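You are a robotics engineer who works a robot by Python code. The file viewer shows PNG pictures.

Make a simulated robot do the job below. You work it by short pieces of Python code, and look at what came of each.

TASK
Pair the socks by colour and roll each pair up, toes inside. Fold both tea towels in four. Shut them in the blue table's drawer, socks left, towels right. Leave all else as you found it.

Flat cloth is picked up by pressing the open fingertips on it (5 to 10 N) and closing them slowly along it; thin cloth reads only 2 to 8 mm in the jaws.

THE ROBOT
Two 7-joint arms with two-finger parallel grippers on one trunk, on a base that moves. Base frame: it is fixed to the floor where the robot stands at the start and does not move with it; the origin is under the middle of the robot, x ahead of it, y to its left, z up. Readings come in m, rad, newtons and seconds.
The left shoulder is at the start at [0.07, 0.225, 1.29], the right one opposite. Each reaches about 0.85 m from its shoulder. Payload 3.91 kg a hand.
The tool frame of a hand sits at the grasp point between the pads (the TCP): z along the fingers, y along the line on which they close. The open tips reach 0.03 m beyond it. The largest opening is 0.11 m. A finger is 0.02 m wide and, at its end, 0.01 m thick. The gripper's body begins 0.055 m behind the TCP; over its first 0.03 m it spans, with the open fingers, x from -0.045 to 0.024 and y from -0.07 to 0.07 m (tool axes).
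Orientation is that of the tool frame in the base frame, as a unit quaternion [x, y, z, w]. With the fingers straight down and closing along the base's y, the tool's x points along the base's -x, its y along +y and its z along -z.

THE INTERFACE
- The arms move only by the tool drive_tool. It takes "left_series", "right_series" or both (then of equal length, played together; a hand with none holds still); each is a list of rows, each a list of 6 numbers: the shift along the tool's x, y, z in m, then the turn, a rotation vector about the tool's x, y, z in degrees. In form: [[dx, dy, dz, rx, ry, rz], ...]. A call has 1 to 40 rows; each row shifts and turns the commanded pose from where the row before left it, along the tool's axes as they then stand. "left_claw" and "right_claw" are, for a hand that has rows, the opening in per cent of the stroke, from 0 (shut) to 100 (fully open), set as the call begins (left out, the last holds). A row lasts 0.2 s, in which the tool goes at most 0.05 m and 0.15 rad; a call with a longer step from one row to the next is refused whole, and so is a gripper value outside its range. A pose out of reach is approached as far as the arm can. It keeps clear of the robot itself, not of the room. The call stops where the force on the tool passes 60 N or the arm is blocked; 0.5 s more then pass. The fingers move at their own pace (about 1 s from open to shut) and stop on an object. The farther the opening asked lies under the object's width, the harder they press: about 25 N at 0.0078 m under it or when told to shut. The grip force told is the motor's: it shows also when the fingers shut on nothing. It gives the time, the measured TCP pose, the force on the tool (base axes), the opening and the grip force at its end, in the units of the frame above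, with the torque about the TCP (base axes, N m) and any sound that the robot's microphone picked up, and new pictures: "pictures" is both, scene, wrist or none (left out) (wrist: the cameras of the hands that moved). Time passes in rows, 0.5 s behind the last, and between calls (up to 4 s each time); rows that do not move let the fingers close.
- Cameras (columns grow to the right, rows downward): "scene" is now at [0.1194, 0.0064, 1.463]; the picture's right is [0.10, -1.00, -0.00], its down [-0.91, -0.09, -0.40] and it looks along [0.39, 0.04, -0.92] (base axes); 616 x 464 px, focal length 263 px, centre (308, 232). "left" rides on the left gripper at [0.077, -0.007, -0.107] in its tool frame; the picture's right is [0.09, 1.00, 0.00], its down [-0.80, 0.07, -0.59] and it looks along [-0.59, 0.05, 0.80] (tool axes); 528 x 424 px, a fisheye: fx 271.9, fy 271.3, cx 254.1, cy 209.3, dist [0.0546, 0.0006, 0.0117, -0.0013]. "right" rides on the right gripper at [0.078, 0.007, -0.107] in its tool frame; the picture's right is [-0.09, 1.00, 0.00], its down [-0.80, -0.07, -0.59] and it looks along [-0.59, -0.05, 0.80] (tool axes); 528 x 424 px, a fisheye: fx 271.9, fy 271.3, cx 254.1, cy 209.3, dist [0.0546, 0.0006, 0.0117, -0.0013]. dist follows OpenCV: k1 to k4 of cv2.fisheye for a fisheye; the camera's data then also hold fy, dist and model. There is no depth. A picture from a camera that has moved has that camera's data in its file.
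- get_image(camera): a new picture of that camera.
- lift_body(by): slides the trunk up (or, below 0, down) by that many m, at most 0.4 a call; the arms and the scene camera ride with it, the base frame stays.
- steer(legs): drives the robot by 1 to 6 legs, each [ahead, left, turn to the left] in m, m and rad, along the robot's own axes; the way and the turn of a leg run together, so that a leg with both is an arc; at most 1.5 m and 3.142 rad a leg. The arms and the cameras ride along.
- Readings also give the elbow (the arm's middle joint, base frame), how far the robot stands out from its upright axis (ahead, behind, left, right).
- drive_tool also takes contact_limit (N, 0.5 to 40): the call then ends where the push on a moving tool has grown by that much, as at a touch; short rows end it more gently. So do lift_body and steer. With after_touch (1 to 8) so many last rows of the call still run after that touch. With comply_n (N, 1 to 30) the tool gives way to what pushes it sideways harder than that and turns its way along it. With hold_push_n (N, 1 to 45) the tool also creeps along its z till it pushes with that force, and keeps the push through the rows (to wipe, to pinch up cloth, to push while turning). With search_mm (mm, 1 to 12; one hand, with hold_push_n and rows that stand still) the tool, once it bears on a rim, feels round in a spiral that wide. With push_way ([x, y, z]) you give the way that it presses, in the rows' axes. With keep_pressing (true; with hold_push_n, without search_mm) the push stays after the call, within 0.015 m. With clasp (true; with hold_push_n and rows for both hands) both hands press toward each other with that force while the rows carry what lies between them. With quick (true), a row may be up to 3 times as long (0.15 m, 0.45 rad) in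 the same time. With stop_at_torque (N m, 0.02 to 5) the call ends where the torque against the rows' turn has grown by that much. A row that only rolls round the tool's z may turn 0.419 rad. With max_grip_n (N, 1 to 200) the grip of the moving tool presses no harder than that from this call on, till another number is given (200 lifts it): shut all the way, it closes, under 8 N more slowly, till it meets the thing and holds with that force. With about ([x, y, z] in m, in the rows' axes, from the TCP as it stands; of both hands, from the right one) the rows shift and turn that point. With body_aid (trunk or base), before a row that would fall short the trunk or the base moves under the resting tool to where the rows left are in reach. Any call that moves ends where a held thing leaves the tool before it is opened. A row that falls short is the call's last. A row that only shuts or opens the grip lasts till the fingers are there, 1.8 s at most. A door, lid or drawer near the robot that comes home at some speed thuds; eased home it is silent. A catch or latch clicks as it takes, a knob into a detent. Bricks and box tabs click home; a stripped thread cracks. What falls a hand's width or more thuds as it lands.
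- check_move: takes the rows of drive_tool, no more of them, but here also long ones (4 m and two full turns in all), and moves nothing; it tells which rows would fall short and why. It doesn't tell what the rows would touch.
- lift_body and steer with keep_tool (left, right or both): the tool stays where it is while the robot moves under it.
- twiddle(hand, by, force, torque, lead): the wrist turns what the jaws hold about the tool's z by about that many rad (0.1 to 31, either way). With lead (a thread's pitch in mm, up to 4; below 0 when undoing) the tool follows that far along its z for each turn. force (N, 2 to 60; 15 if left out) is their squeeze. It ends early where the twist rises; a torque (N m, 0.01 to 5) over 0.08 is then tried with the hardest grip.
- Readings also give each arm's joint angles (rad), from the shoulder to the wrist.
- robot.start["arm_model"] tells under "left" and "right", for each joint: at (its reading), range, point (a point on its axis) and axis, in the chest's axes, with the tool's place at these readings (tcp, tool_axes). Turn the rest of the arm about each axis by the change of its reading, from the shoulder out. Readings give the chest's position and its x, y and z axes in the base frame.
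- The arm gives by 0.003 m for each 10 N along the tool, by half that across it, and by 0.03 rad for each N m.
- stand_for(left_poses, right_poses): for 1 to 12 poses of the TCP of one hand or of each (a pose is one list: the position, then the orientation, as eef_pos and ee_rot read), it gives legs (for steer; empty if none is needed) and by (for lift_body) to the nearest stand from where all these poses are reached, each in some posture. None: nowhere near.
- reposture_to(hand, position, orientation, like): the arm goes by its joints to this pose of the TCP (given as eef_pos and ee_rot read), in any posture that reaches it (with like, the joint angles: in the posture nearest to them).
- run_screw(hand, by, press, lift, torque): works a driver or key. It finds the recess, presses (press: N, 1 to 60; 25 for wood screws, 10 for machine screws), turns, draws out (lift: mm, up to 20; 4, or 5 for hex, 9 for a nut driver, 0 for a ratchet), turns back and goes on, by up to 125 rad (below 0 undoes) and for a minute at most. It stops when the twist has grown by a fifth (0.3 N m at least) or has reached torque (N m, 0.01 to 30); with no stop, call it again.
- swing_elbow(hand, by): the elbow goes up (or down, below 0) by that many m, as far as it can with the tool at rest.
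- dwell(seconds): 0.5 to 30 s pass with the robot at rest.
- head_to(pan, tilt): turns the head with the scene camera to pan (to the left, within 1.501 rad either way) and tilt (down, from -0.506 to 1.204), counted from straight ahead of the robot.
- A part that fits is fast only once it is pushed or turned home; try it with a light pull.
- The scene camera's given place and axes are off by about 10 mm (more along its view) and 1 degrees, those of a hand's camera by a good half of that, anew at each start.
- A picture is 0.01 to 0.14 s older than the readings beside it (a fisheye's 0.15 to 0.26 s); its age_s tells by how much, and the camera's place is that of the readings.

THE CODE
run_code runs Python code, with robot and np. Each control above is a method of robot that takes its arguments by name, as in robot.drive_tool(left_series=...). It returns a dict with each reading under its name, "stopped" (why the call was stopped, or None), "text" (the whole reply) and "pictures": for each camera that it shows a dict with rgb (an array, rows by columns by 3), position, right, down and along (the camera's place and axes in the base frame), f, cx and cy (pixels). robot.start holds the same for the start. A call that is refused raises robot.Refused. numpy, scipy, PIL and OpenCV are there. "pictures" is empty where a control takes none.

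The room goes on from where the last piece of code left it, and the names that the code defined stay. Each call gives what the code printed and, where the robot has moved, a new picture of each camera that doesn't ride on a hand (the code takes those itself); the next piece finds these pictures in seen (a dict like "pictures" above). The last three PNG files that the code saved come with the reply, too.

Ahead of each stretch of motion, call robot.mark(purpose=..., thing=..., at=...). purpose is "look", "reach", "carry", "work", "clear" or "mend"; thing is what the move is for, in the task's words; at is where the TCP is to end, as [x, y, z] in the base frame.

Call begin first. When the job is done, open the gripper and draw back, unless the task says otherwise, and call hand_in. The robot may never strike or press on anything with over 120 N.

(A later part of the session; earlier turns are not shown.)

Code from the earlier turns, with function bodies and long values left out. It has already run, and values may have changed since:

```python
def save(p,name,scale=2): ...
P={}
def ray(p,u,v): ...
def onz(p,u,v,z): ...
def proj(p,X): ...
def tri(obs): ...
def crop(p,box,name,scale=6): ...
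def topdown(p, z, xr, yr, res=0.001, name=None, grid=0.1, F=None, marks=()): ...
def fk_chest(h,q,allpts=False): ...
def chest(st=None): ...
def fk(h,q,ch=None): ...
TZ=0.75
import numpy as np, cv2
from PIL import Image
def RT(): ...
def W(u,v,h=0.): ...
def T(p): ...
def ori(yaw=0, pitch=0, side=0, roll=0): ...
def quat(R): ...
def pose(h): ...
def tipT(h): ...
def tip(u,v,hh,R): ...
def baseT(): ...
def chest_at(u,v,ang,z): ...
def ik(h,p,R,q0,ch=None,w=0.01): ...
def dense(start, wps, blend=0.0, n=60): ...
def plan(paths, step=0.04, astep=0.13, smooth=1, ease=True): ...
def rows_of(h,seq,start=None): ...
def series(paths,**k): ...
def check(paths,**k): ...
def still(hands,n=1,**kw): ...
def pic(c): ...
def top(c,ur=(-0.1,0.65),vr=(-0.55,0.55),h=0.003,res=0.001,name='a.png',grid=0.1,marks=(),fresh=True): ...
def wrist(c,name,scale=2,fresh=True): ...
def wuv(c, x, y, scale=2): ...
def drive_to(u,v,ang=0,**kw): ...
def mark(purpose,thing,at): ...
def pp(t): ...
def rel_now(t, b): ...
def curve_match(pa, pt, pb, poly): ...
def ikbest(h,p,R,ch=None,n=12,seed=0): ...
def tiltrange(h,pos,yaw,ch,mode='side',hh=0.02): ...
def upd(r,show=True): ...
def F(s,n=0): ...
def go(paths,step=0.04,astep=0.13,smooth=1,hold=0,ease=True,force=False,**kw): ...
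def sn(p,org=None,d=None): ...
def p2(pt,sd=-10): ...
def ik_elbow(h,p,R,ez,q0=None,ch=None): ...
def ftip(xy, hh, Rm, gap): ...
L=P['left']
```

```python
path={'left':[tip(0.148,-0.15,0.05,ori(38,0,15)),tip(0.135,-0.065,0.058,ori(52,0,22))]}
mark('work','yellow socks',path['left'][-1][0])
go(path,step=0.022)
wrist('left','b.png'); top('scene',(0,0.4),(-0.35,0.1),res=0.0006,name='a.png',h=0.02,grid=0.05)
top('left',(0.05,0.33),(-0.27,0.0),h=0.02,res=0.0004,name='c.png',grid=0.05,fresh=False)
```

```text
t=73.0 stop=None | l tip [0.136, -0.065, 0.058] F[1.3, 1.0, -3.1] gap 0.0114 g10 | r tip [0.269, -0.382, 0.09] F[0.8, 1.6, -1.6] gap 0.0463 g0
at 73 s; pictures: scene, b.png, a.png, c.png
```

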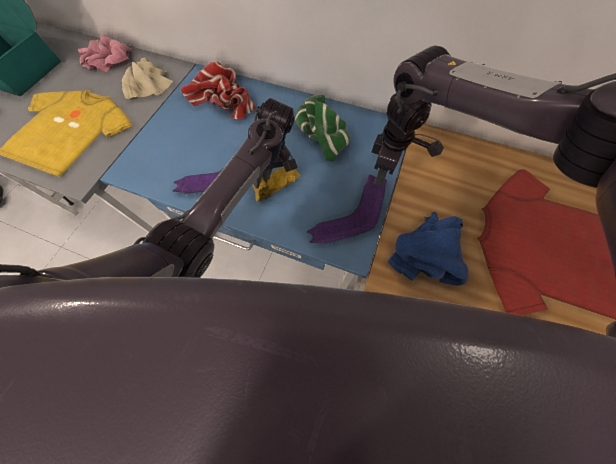

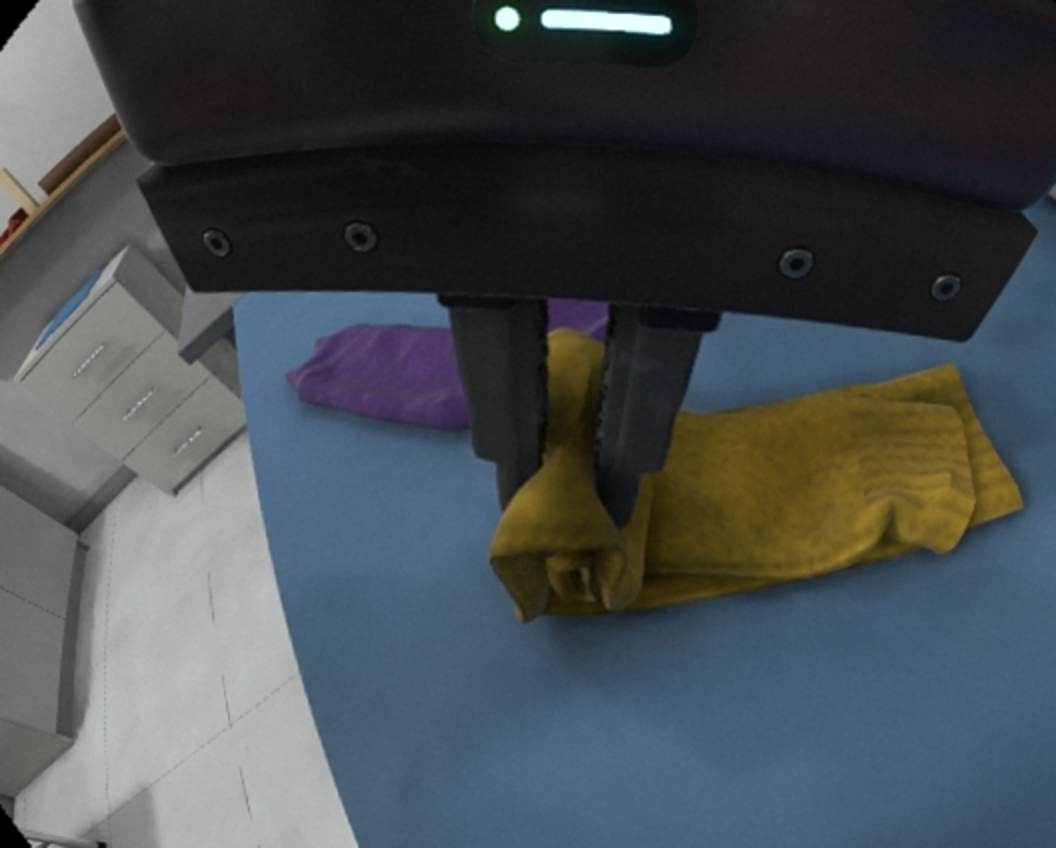

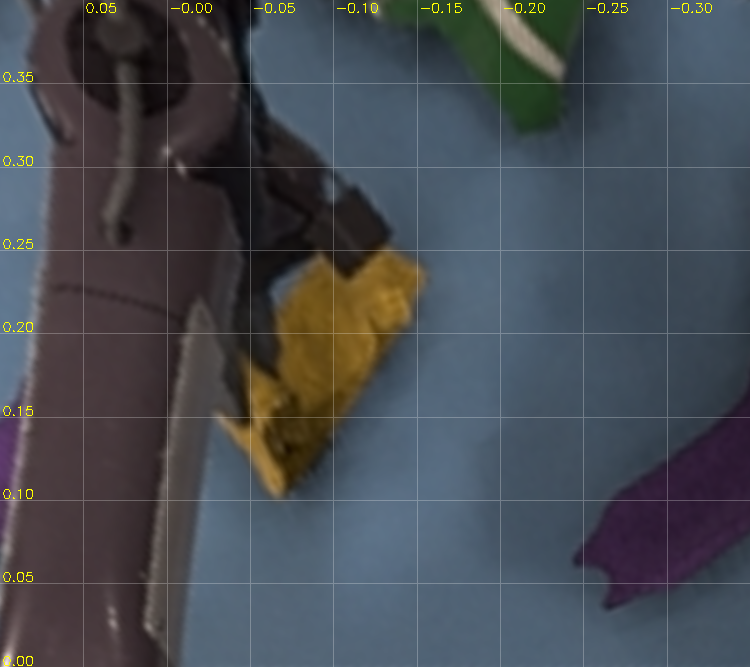

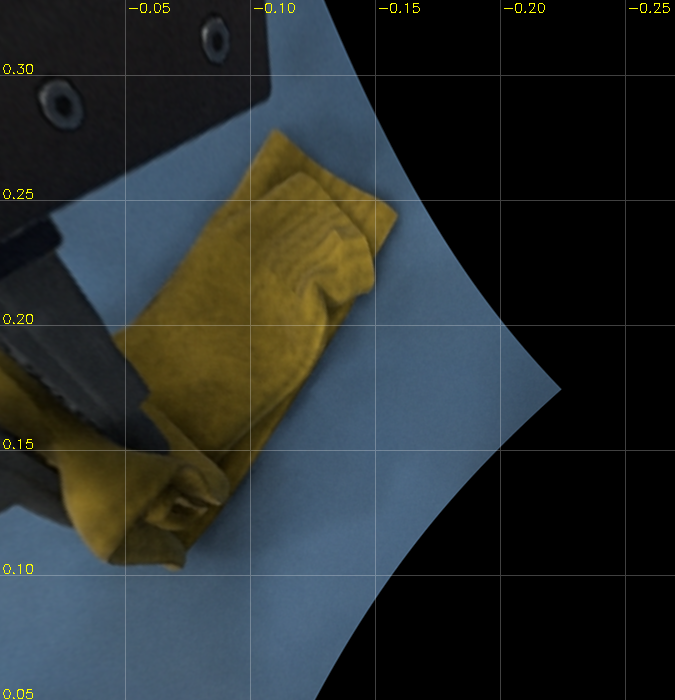

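```python
org=np.array([0.136,-0.057]); ld=np.array([np.cos(np.radians(-32)),np.sin(np.radians(-32))])
def G(s,n=0): return org+s*ld+n*np.array([-ld[1],ld[0]])
for tl in (40,36,33,30,27):
    path={'left':[tip(*G(0.015),0.058,ori(56,0,tl-3)),tip(*G(0.03),0.04,ori(57,0,tl))]}
    out={'left':path['left']+[tip(*G(0.055),0.058,ori(57,0,tl-8)),tip(*G(0.075),0.075,ori(57,0,tl-16)),tip(*G(0.045),0.10,ori(57,3,3))]}
    if 'every row' in check(out,step=0.018)['text']: break
print(tl)
mark('work','yellow socks',path['left'][-1][0])
go(path,step=0.018)
wrist('left','b.png')
```

```text
check 11 rows: left hand would fall short: row 4 (row 4: the arm is stretched; short by 0.013 m and 0.035 rad; another posture of the arm reaches the last pose; with body_aid the robot looks for a place from which the rows are in reach)
check 10 rows: left hand would fall short: row 4 (row 4: the arm is stretched; short by 0.008 m and 0.017 rad; another posture of the arm reaches the last pose; with body_aid the robot looks for a place from which the rows are in reach)
check 10 rows: every row is in reach
33
t=74.4 stop=None | l tip [0.165, -0.073, 0.038] F[-0.6, 1.5, -1.2] gap 0.0114 g10 | r tip [0.269, -0.382, 0.09] F[0.3, 1.9, 0.7] gap 0.0463 g0
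   !! left off by 0.0042 0.002
at 74 s; pictures: scene, b.png
```

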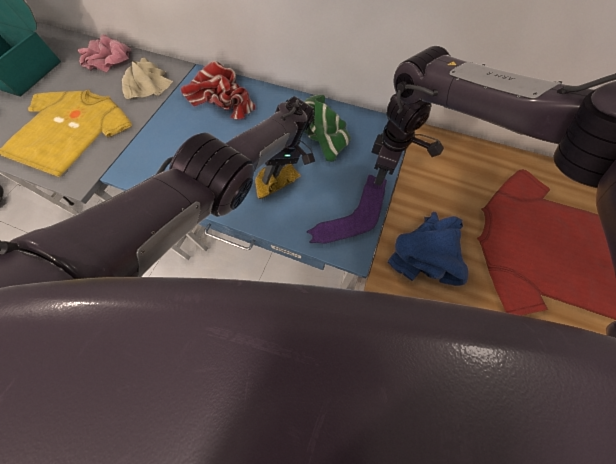

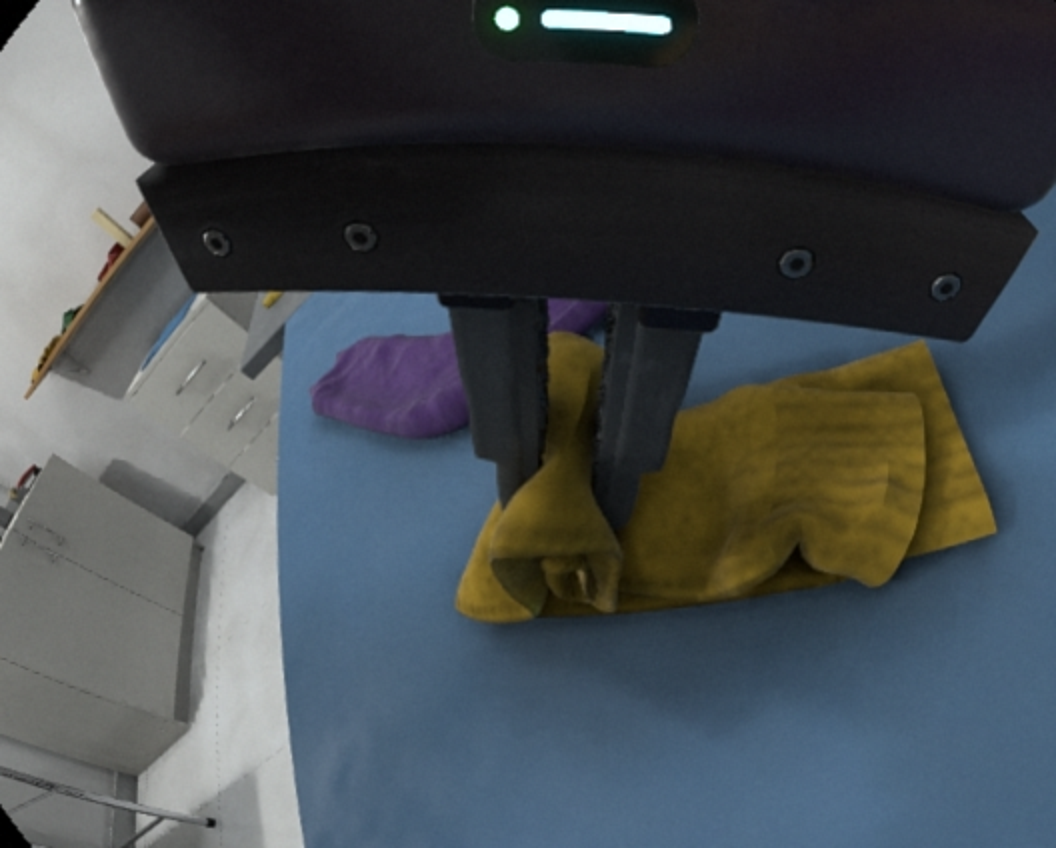

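```python
mark('work','yellow socks',tip(*G(0.045),0.10,ori(57,3,3))[0])
still(['left'],1,left_claw=26,max_grip_n=200)
go({'left':[tip(*G(0.058),0.056,ori(57,0,25)),tip(*G(0.078),0.072,ori(57,0,17)),tip(*G(0.045),0.105,ori(57,3,3))]},step=0.018)
wrist('left','b.png')
top('left',(0.05,0.33),(-0.22,0.05),h=0.035,res=0.0004,name='c.png',grid=0.05,fresh=False)
```

```text
t=75.4 stop=None | l tip [0.165, -0.073, 0.038] F[-0.6, 1.5, -1.3] gap 0.0283 g0 | r tip [0.269, -0.382, 0.09] F[0.2, 2.0, 0.6] gap 0.0463 g0
    {'left_mean force': [-1.04, 1.07, -1.3], 'right_mean force': [-0.46, 1.8, 0.64]}
t=77.2 stop=None | l tip [0.17, -0.081, 0.107] F[-0.7, 2.7, 0.5] gap 0.0283 g0 | r tip [0.269, -0.382, 0.09] F[-0.6, 1.4, 1.2] gap 0.0463 g0
   !! left off by 0.0044 0.005
at 77 s; pictures: scene, b.png, c.png
```

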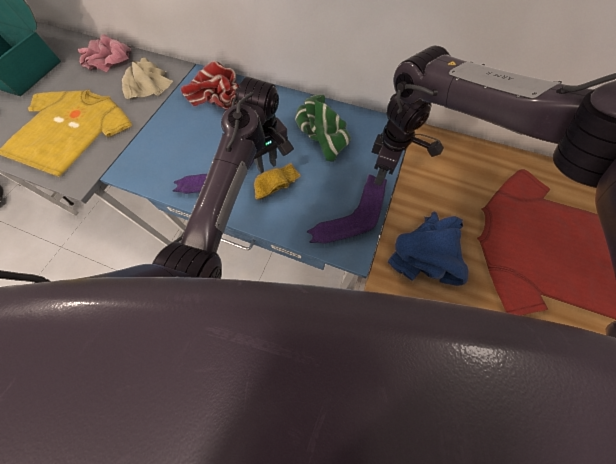

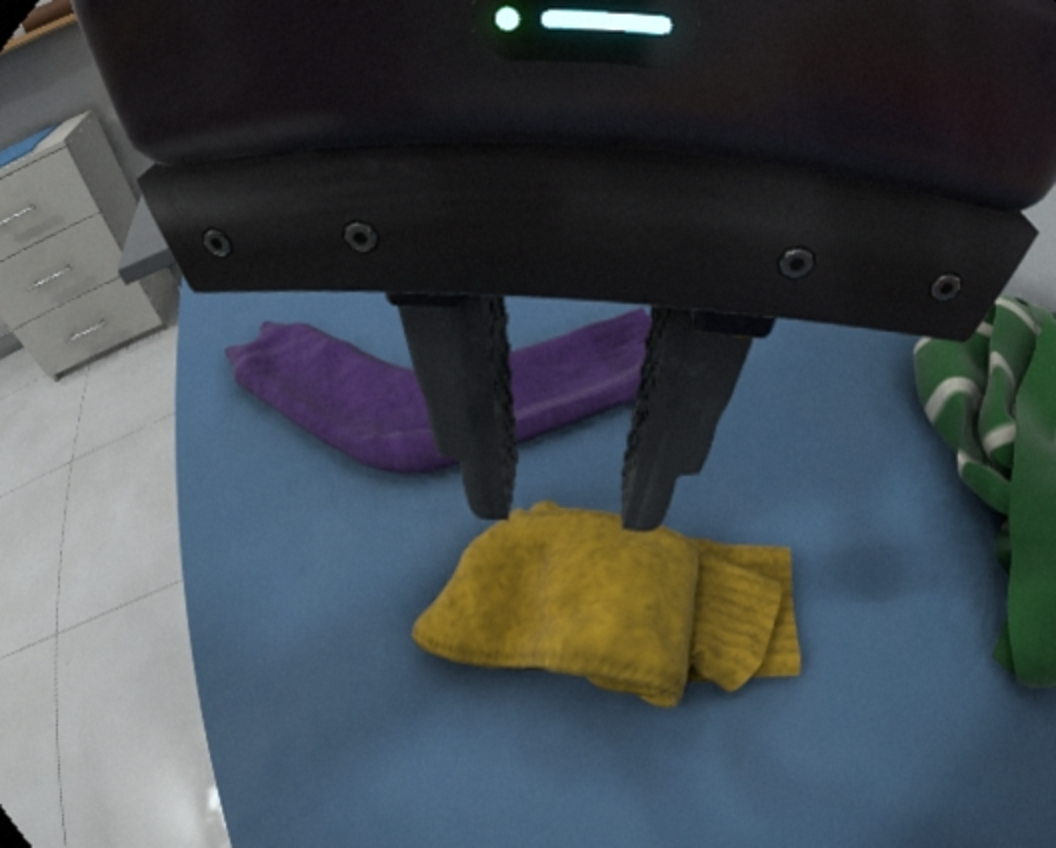

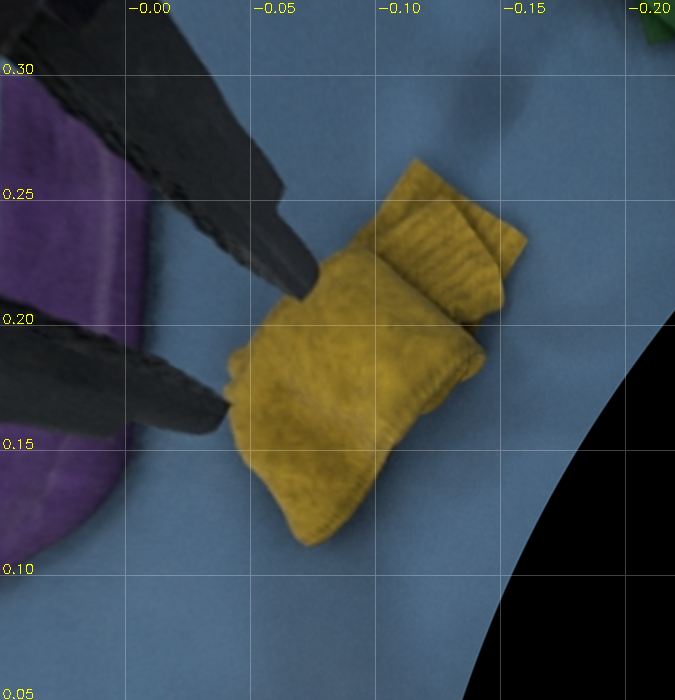

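```python
n0=-0.005
mark('work','yellow socks',ftip(G(0.085,n0),0.028,ori(56,0,-9),0.095)[0])
go({'left':[ftip(G(0.083,n0),0.07,ori(56,2,-9),0.095),ftip(G(0.085,n0),0.027,ori(56,0,-9),0.095)]},left_claw=86,step=[0.02,0.015])
wrist('left','a.png')
go({'left':[ftip(G(0.085,n0),0.022,ori(56,0,2),0.066)]},left_claw=60,step=0.008)
wrist('left','b.png')
go({'left':[ftip(G(0.085,n0),0.019,ori(56,0,12),0.04)]},left_claw=36,step=0.008)
wrist('left','c.png')
```

```text
t=79.1 stop=None | l tip [0.166, -0.08, 0.022] F[-0.0, 2.5, 6.7] gap 0.0944 g0 | r tip [0.269, -0.383, 0.09] F[-0.6, 0.1, 1.2] gap 0.0463 g0
t=81.8 stop=None | l tip [0.179, -0.088, 0.021] F[-1.1, 3.2, 0.1] gap 0.0645 g1 | r tip [0.269, -0.382, 0.09] F[0.5, -0.2, 0.9] gap 0.0463 g0
t=83.8 stop=None | l tip [0.189, -0.096, 0.023] F[-0.3, 1.0, -0.7] gap 0.0398 g0 | r tip [0.269, -0.382, 0.09] F[0.4, -0.1, 0.9] gap 0.0463 g0
at 84 s; pictures: scene, a.png, b.png, c.png
```

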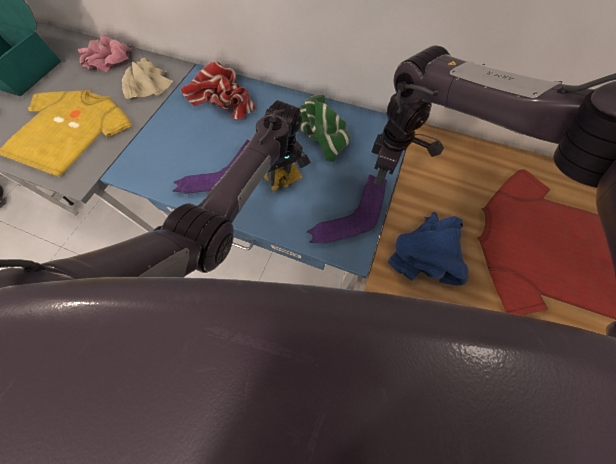

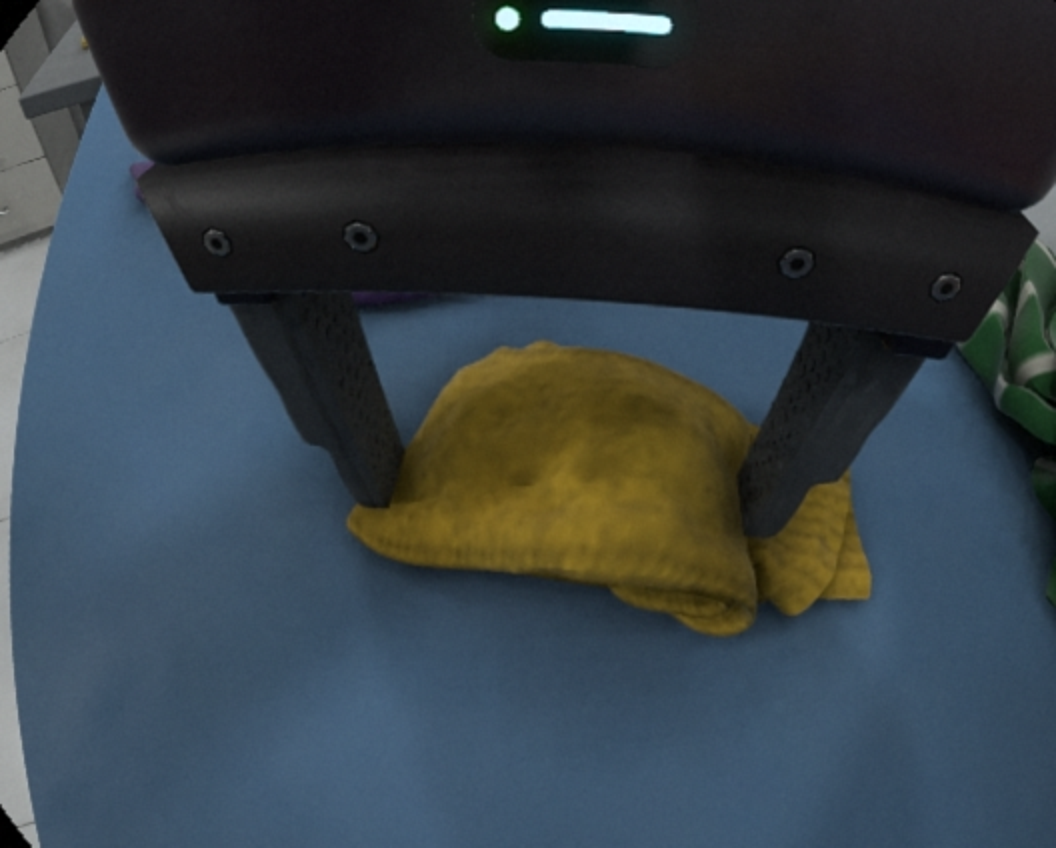

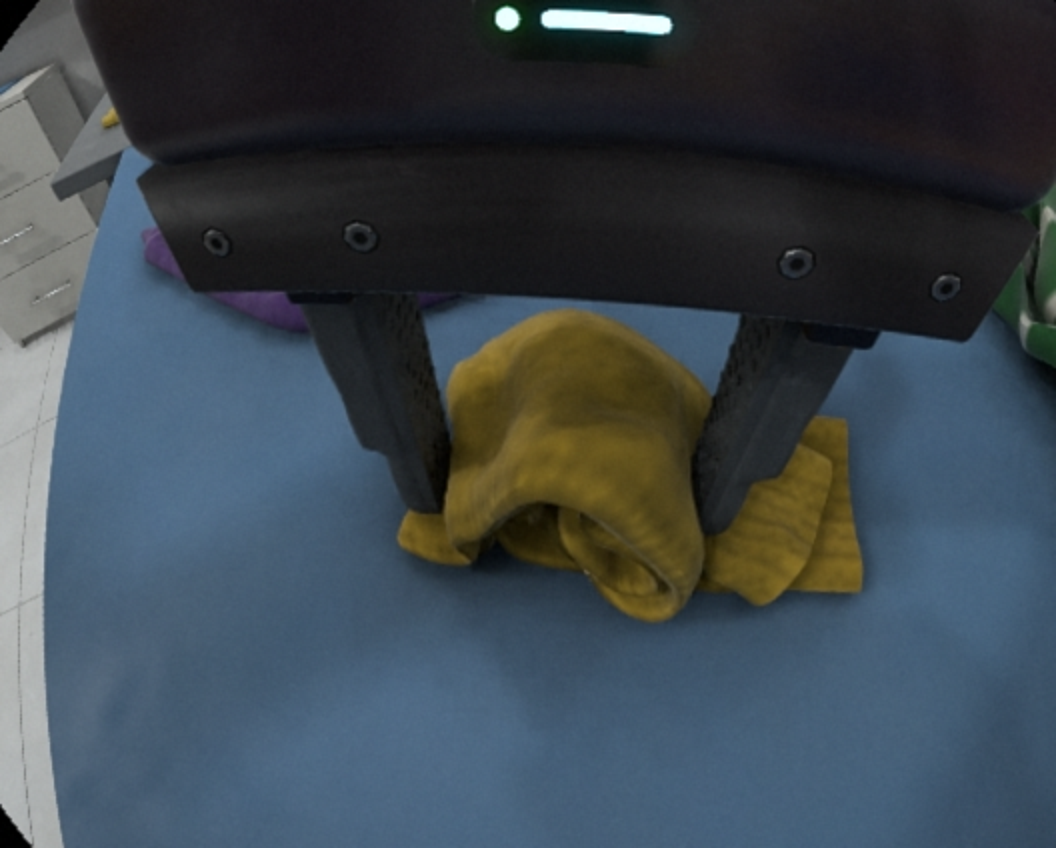

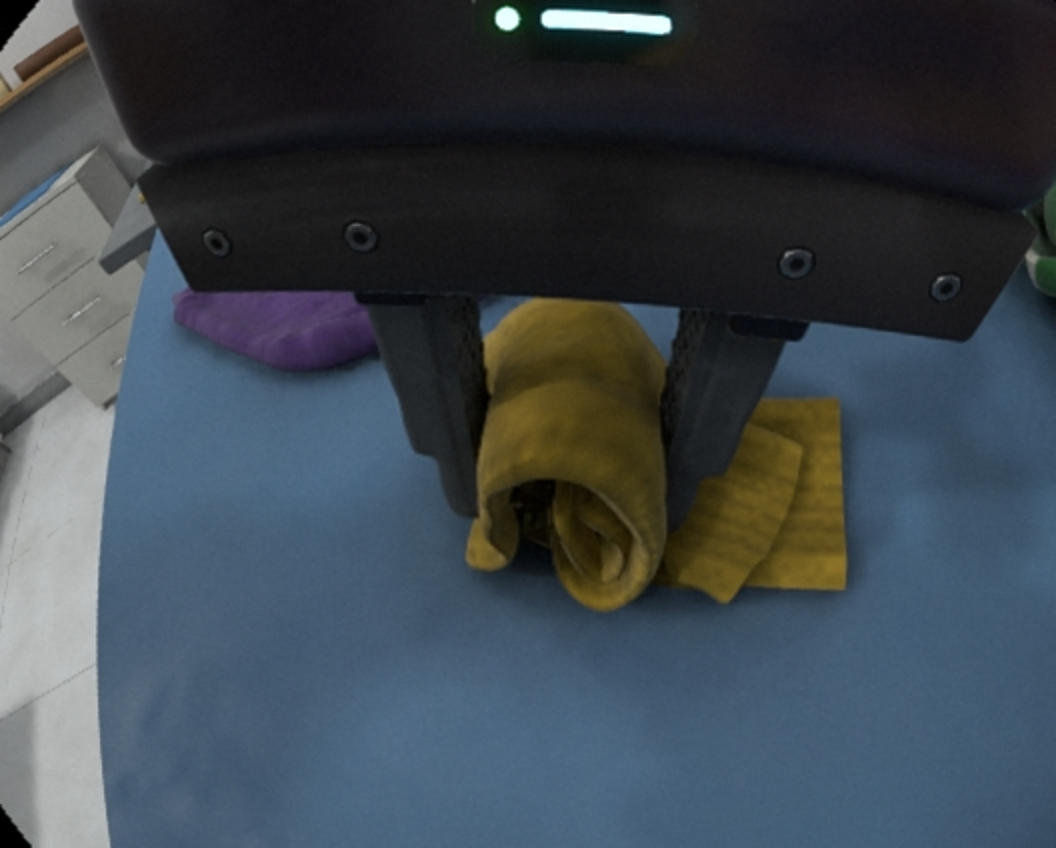

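```python
def wzoom(c,box,name,k=7,g=0.6,fresh=False):
    p=pic(c) if fresh else P[c]
    im=Image.fromarray(p['rgb'][::-1,::-1].copy()).crop([b//2 for b in box]); im=im.resize((im.width*k,im.height*k),Image.BICUBIC)
    a=np.array(im)/255.; a=a/np.percentile(a,99.5); Image.fromarray((255*np.clip(a,0,1)**g).astype(np.uint8)).save(name)
acc=np.mean([pic('left')['rgb'].astype(float) for i in range(4)],0); P['left']['rgb']=acc.astype(np.uint8)
wzoom('left',(420,380,740,640),'b.png')
crop(pic('scene'),(250,140,330,210),'a.png',10)
```

```text
at 84 s; pictures: b.png, a.png
```

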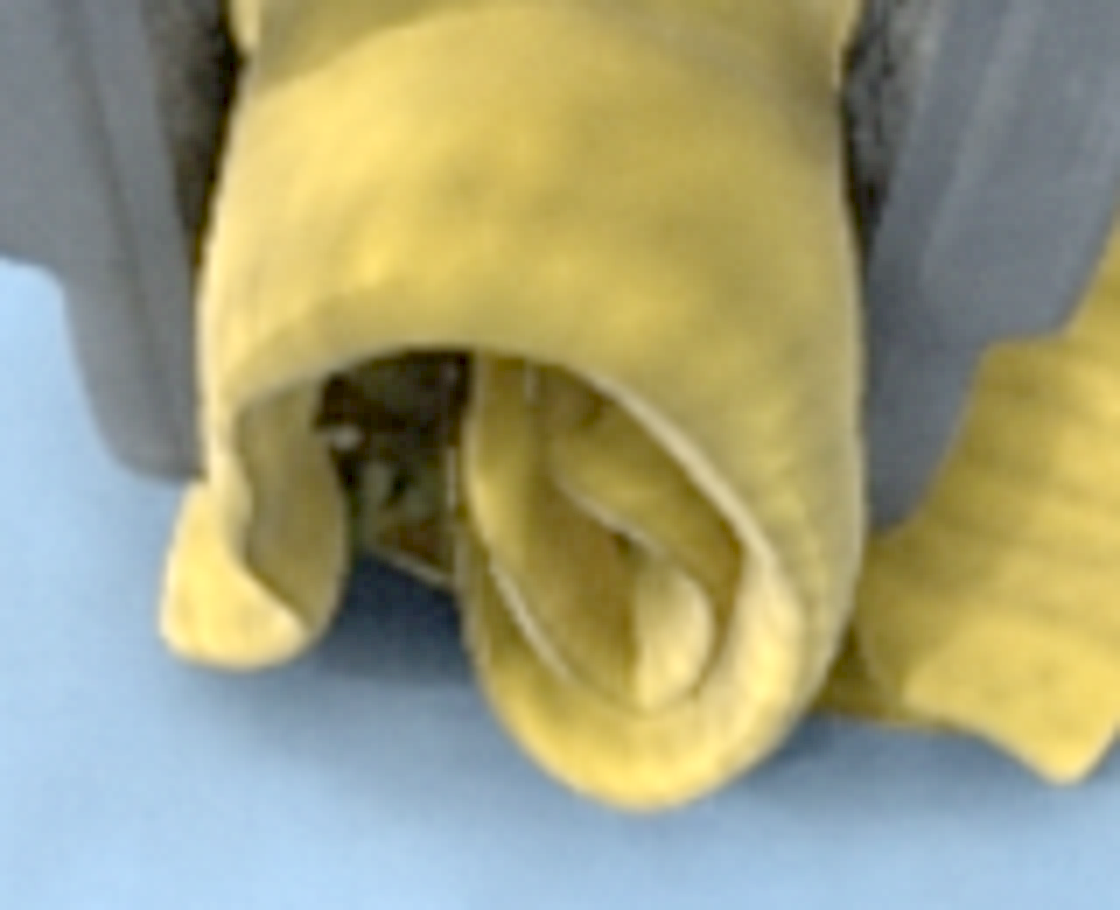

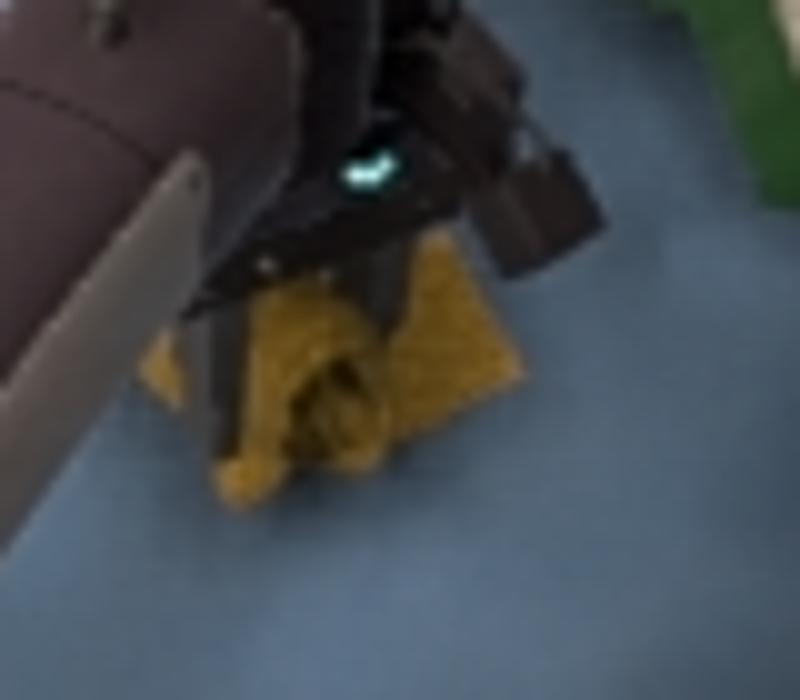

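```python
print(sn(tipT('left'),org,ld))
mark('work','yellow socks',tip(*G(0.01,n0),0.045,ori(56,0,10))[0])
go({'left':[tip(*G(0.05,n0),0.04,ori(56,0,10)),tip(*G(0.005,n0),0.045,ori(56,0,10))]},left_claw=32,step=0.015)
wrist('left','c.png');wzoom('left',(420,380,740,640),'b.png')
crop(pic('scene'),(230,140,310,210),'a.png',10)
```

```text
[ 0.0657 -0.0044]
t=85.9 stop=None | l tip [0.137, -0.064, 0.045] F[1.2, 1.4, -1.2] gap 0.0348 g0 | r tip [0.269, -0.382, 0.09] F[-0.3, 0.0, 0.5] gap 0.0463 g0
at 86 s; pictures: scene, c.png, b.png, a.png
```

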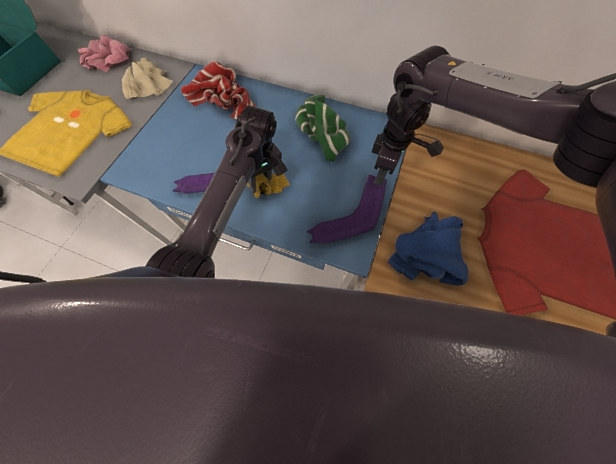

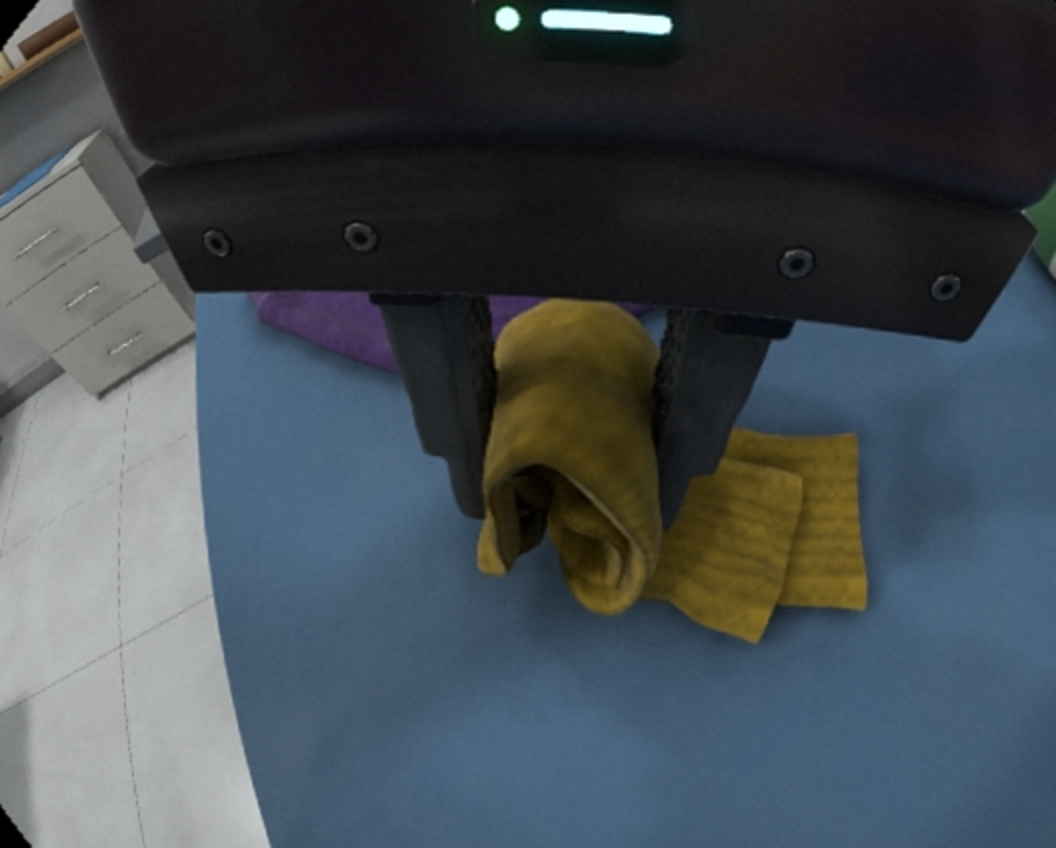

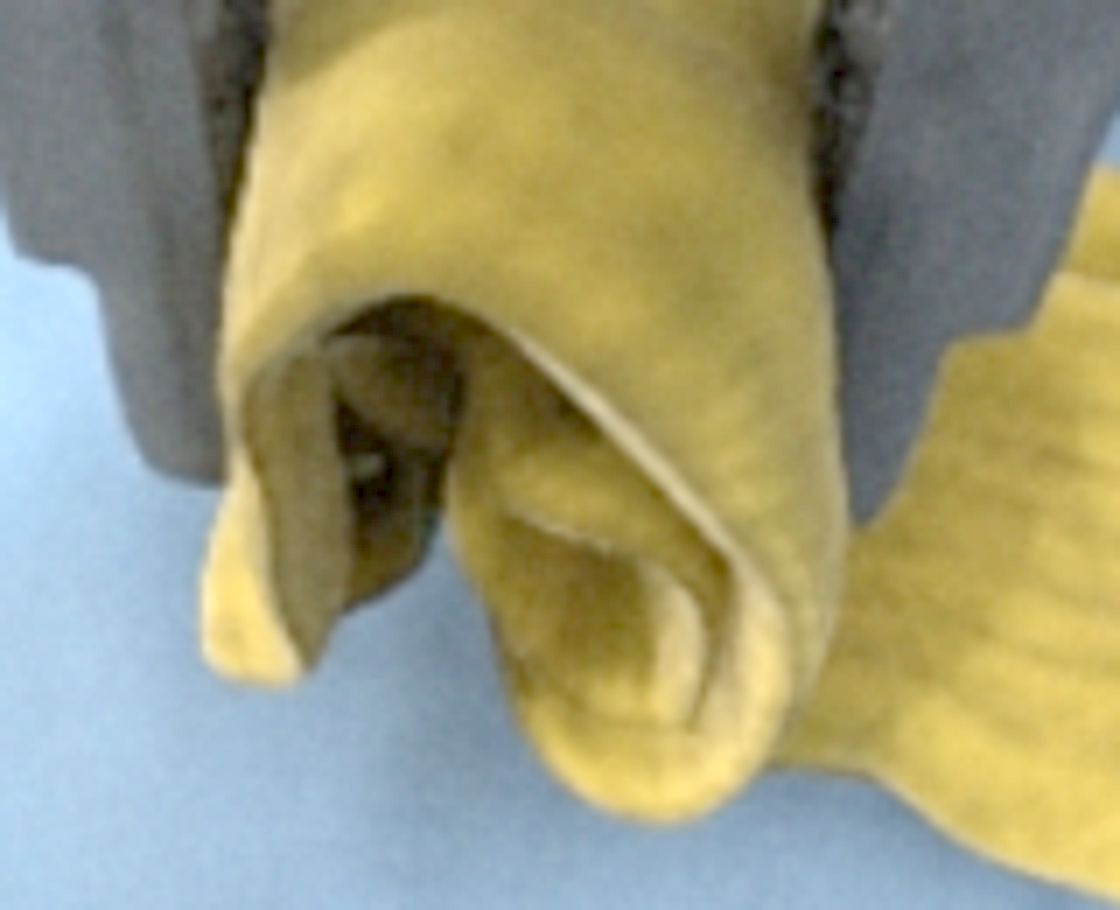

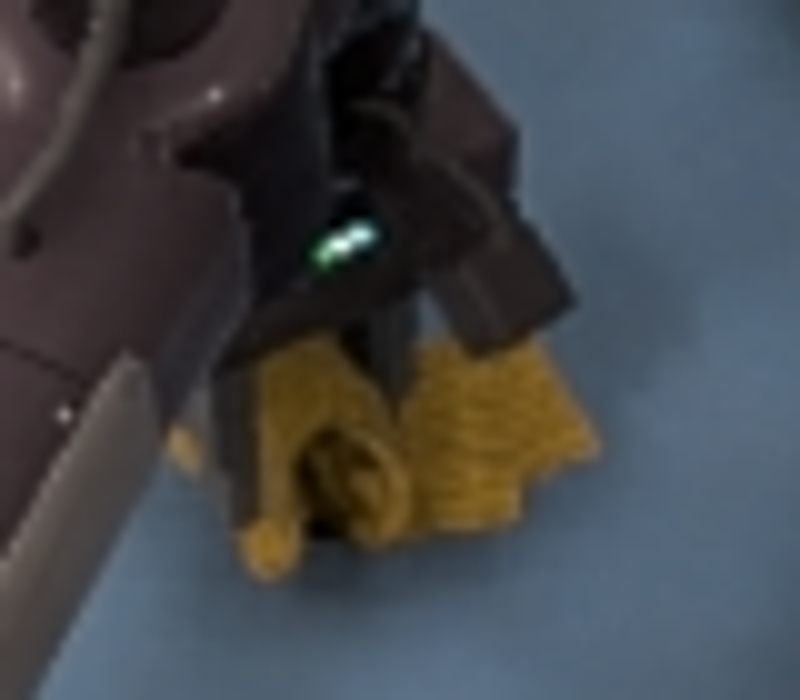

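```python
for tl in (42,39,36,33,30):
    path={'left':[tip(*G(0.008,n0),0.047,ori(56,0,tl-12)),tip(*G(0.018,n0),0.04,ori(56,0,tl))]}
    tail=[tip(*G(0.04,n0),0.06,ori(56,0,tl-5)),tip(*G(0.062,n0),0.08,ori(56,0,tl-14)),tip(*G(0.045,n0),0.11,ori(50,3,3))]
    if 'every row' in check({'left':path['left']+tail},step=0.018)['text']: break
print(tl)
mark('work','yellow socks',path['left'][-1][0])
go(path,step=0.018)
wrist('left','a.png')
still(['left'],1,left_claw=40)
go({'left':tail},step=0.018)
wrist('left','b.png');crop(pic('scene'),(230,140,310,210),'c.png',10)
```

```text
check 13 rows: left hand would fall short: row 5 (row 5: joint 4 at its end (1 is at the shoulder); short by 0.005 m and 0.052 rad; another posture of the arm reaches the last pose; with body_aid the robot looks for a place from which the rows are in reach)
check 12 rows: left hand would fall short: row 5 (row 5: the arm is stretched; short by 0.004 m and 0.017 rad; another posture of the arm reaches the last pose; with body_aid the robot looks for a place from which the rows are in reach)
check 11 rows: every row is in reach
36
t=87.4 stop=None | l tip [0.151, -0.072, 0.04] F[-1.2, 1.5, -1.5] gap 0.0348 g0 | r tip [0.269, -0.382, 0.09] F[-0.3, 0.1, 0.5] gap 0.0463 g0
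t=88.6 stop=None | l tip [0.152, -0.072, 0.04] F[-0.5, 1.0, -1.4] gap 0.0437 g0 | r tip [0.269, -0.382, 0.09] F[0.7, -0.3, 0.8] gap 0.0463 g0
    {'left_mean force': [-0.86, 0.97, -1.36], 'right_mean force': [0.51, 0.01, 0.73]}
t=90.8 stop=None | l tip [0.169, -0.085, 0.111] F[0.4, 2.1, -0.2] gap 0.0437 g0 | r tip [0.269, -0.382, 0.09] F[0.4, 0.4, 1.4] gap 0.0463 g0
at 91 s; pictures: scene, a.png, b.png, c.png
```

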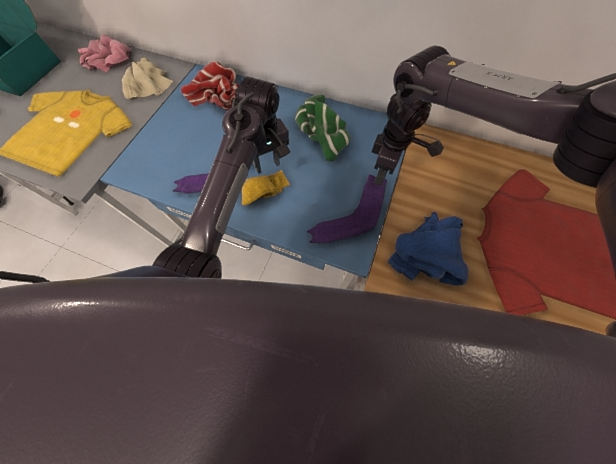

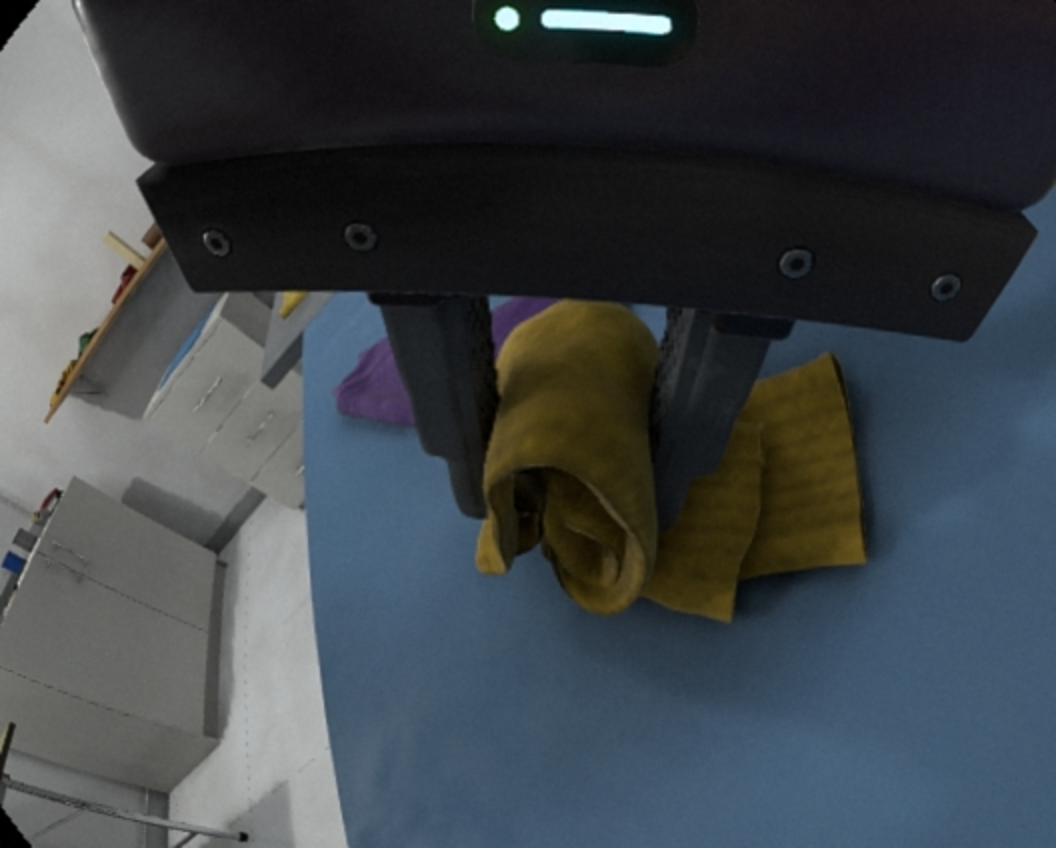

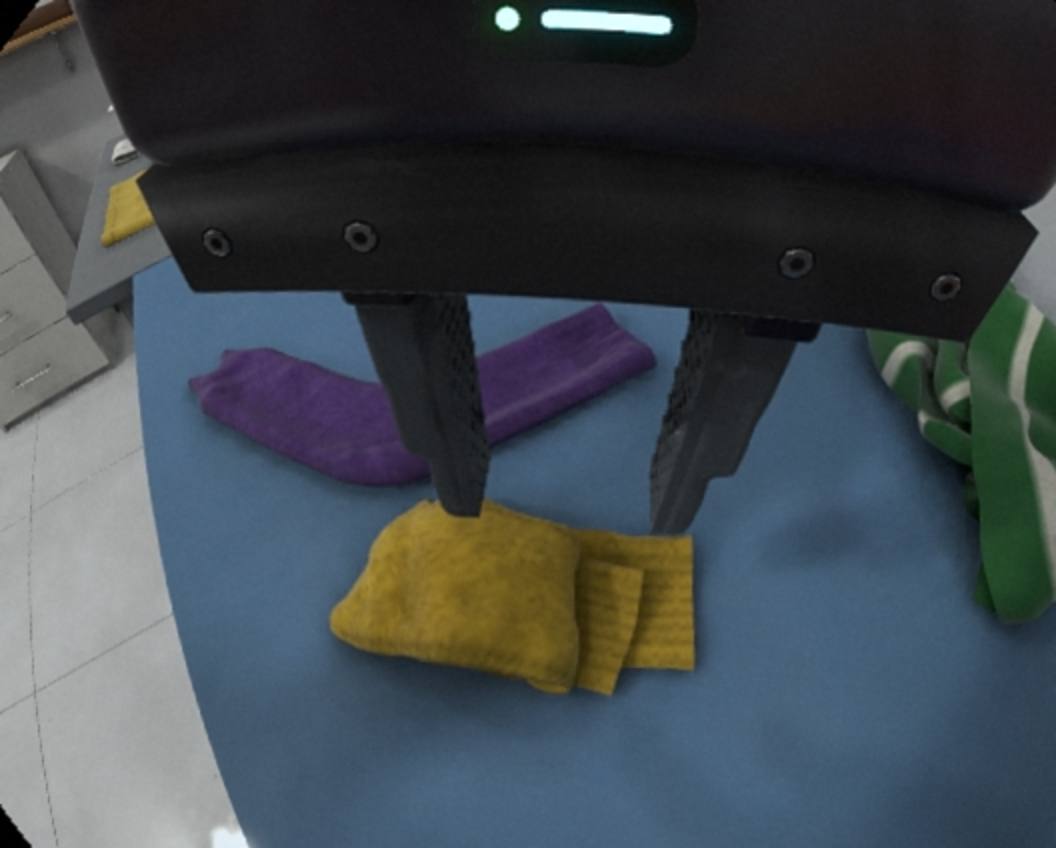

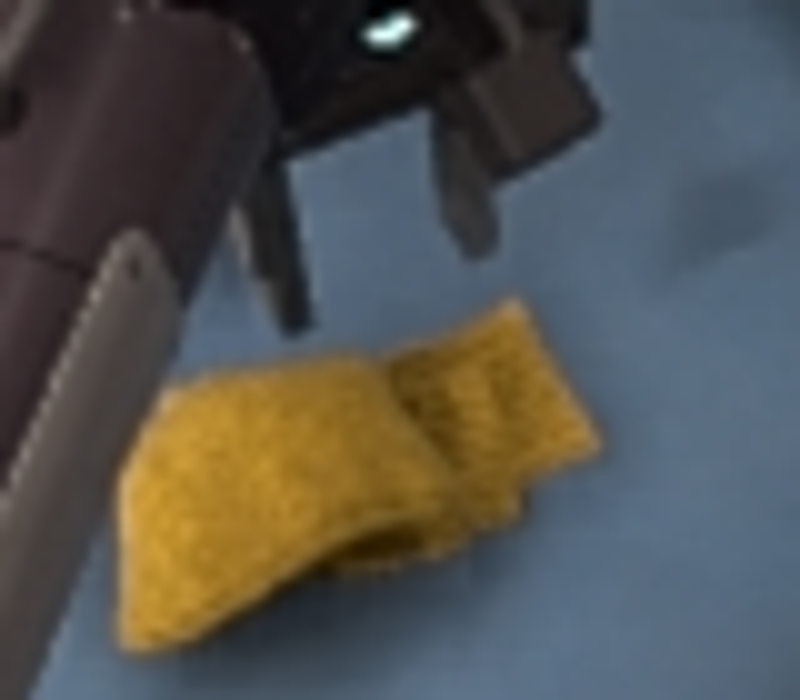

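```python
L=P['left']
top('left',(0.05,0.28),(-0.17,0.05),h=0.03,res=0.0003,name='a.png',grid=0.025,fresh=False)
for nm,a,h in [('heel',(333,622),0.016),('rear mid',(368,560),0.025),('rear far',(420,503),0.025),('front near',(574,685),0.03),('front far',(580,540),0.03),('upcuff near',(611,693),0.018),('upcuff far',(642,571),0.022),('lowcuff near',(694,669),0.014),('lowcuff far',(692,537),0.014)]:
    X=T(onz(L,*wuv('left',*a),TZ+h)); print(nm,X,sn(X,org,ld))
```

```text
heel [ 0.081  -0.0344  0.016 ] [-0.0586 -0.0099]
rear mid [ 0.1097 -0.0203  0.025 ] [-0.0417  0.0172]
rear far [ 0.1446 -0.0068  0.025 ] [-0.0193  0.0472]
front near [ 0.1538 -0.1197  0.03  ] [ 0.0483 -0.0437]
front far [ 0.1936 -0.0695  0.03  ] [0.0555 0.0199]
upcuff near [ 0.1654 -0.1291  0.018 ] [ 0.0631 -0.0455]
upcuff far [ 0.2088 -0.0951  0.022 ] [0.082  0.0063]
lowcuff near [ 0.2   -0.142  0.014] [ 0.0994 -0.0382]
lowcuff far [ 0.2424 -0.094   0.014 ] [0.1098 0.025 ]
at 91 s; pictures: a.png
```

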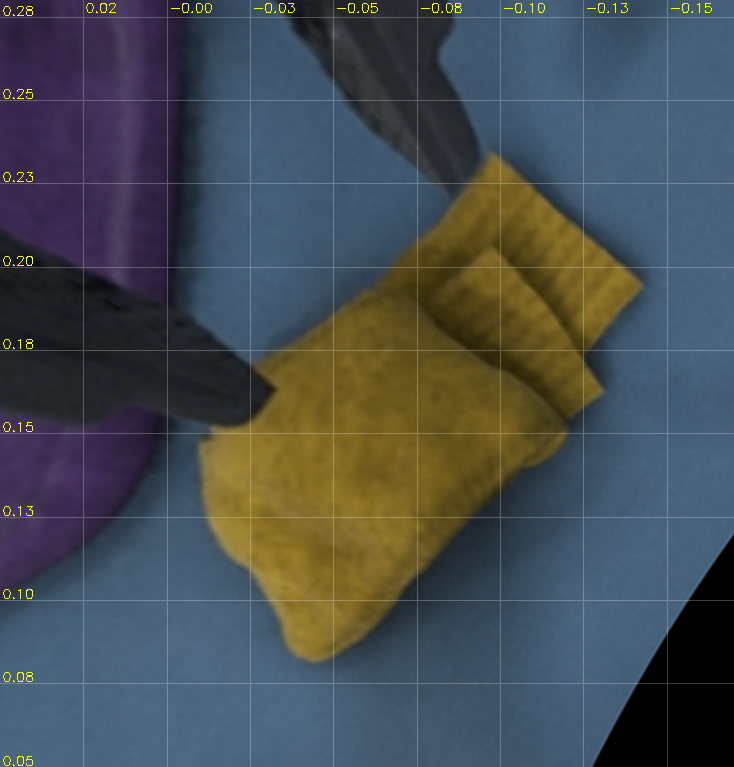

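```python
org=np.array([0.174,-0.094]); ld=np.array([np.cos(np.radians(-42)),np.sin(np.radians(-42))])
Rr=ori(48,0,10)
mark('work','yellow socks',ftip(G(0.012),0.0145,Rr,0.0)[0])
go({'left':[ftip(G(0.018),0.06,Rr,0.0),ftip(G(0.0125),0.0145,Rr,0.0)]},left_claw=0,step=[0.015,0.015],hold=1)
wrist('left','a.png')
```

```text
t=92.9 stop=None | l tip [0.184, -0.102, 0.015] F[0.7, 0.8, -1.2] gap 0.0000 g19 | r tip [0.269, -0.382, 0.09] F[0.2, 1.1, 0.9] gap 0.0463 g0
at 93 s; pictures: scene, a.png
```

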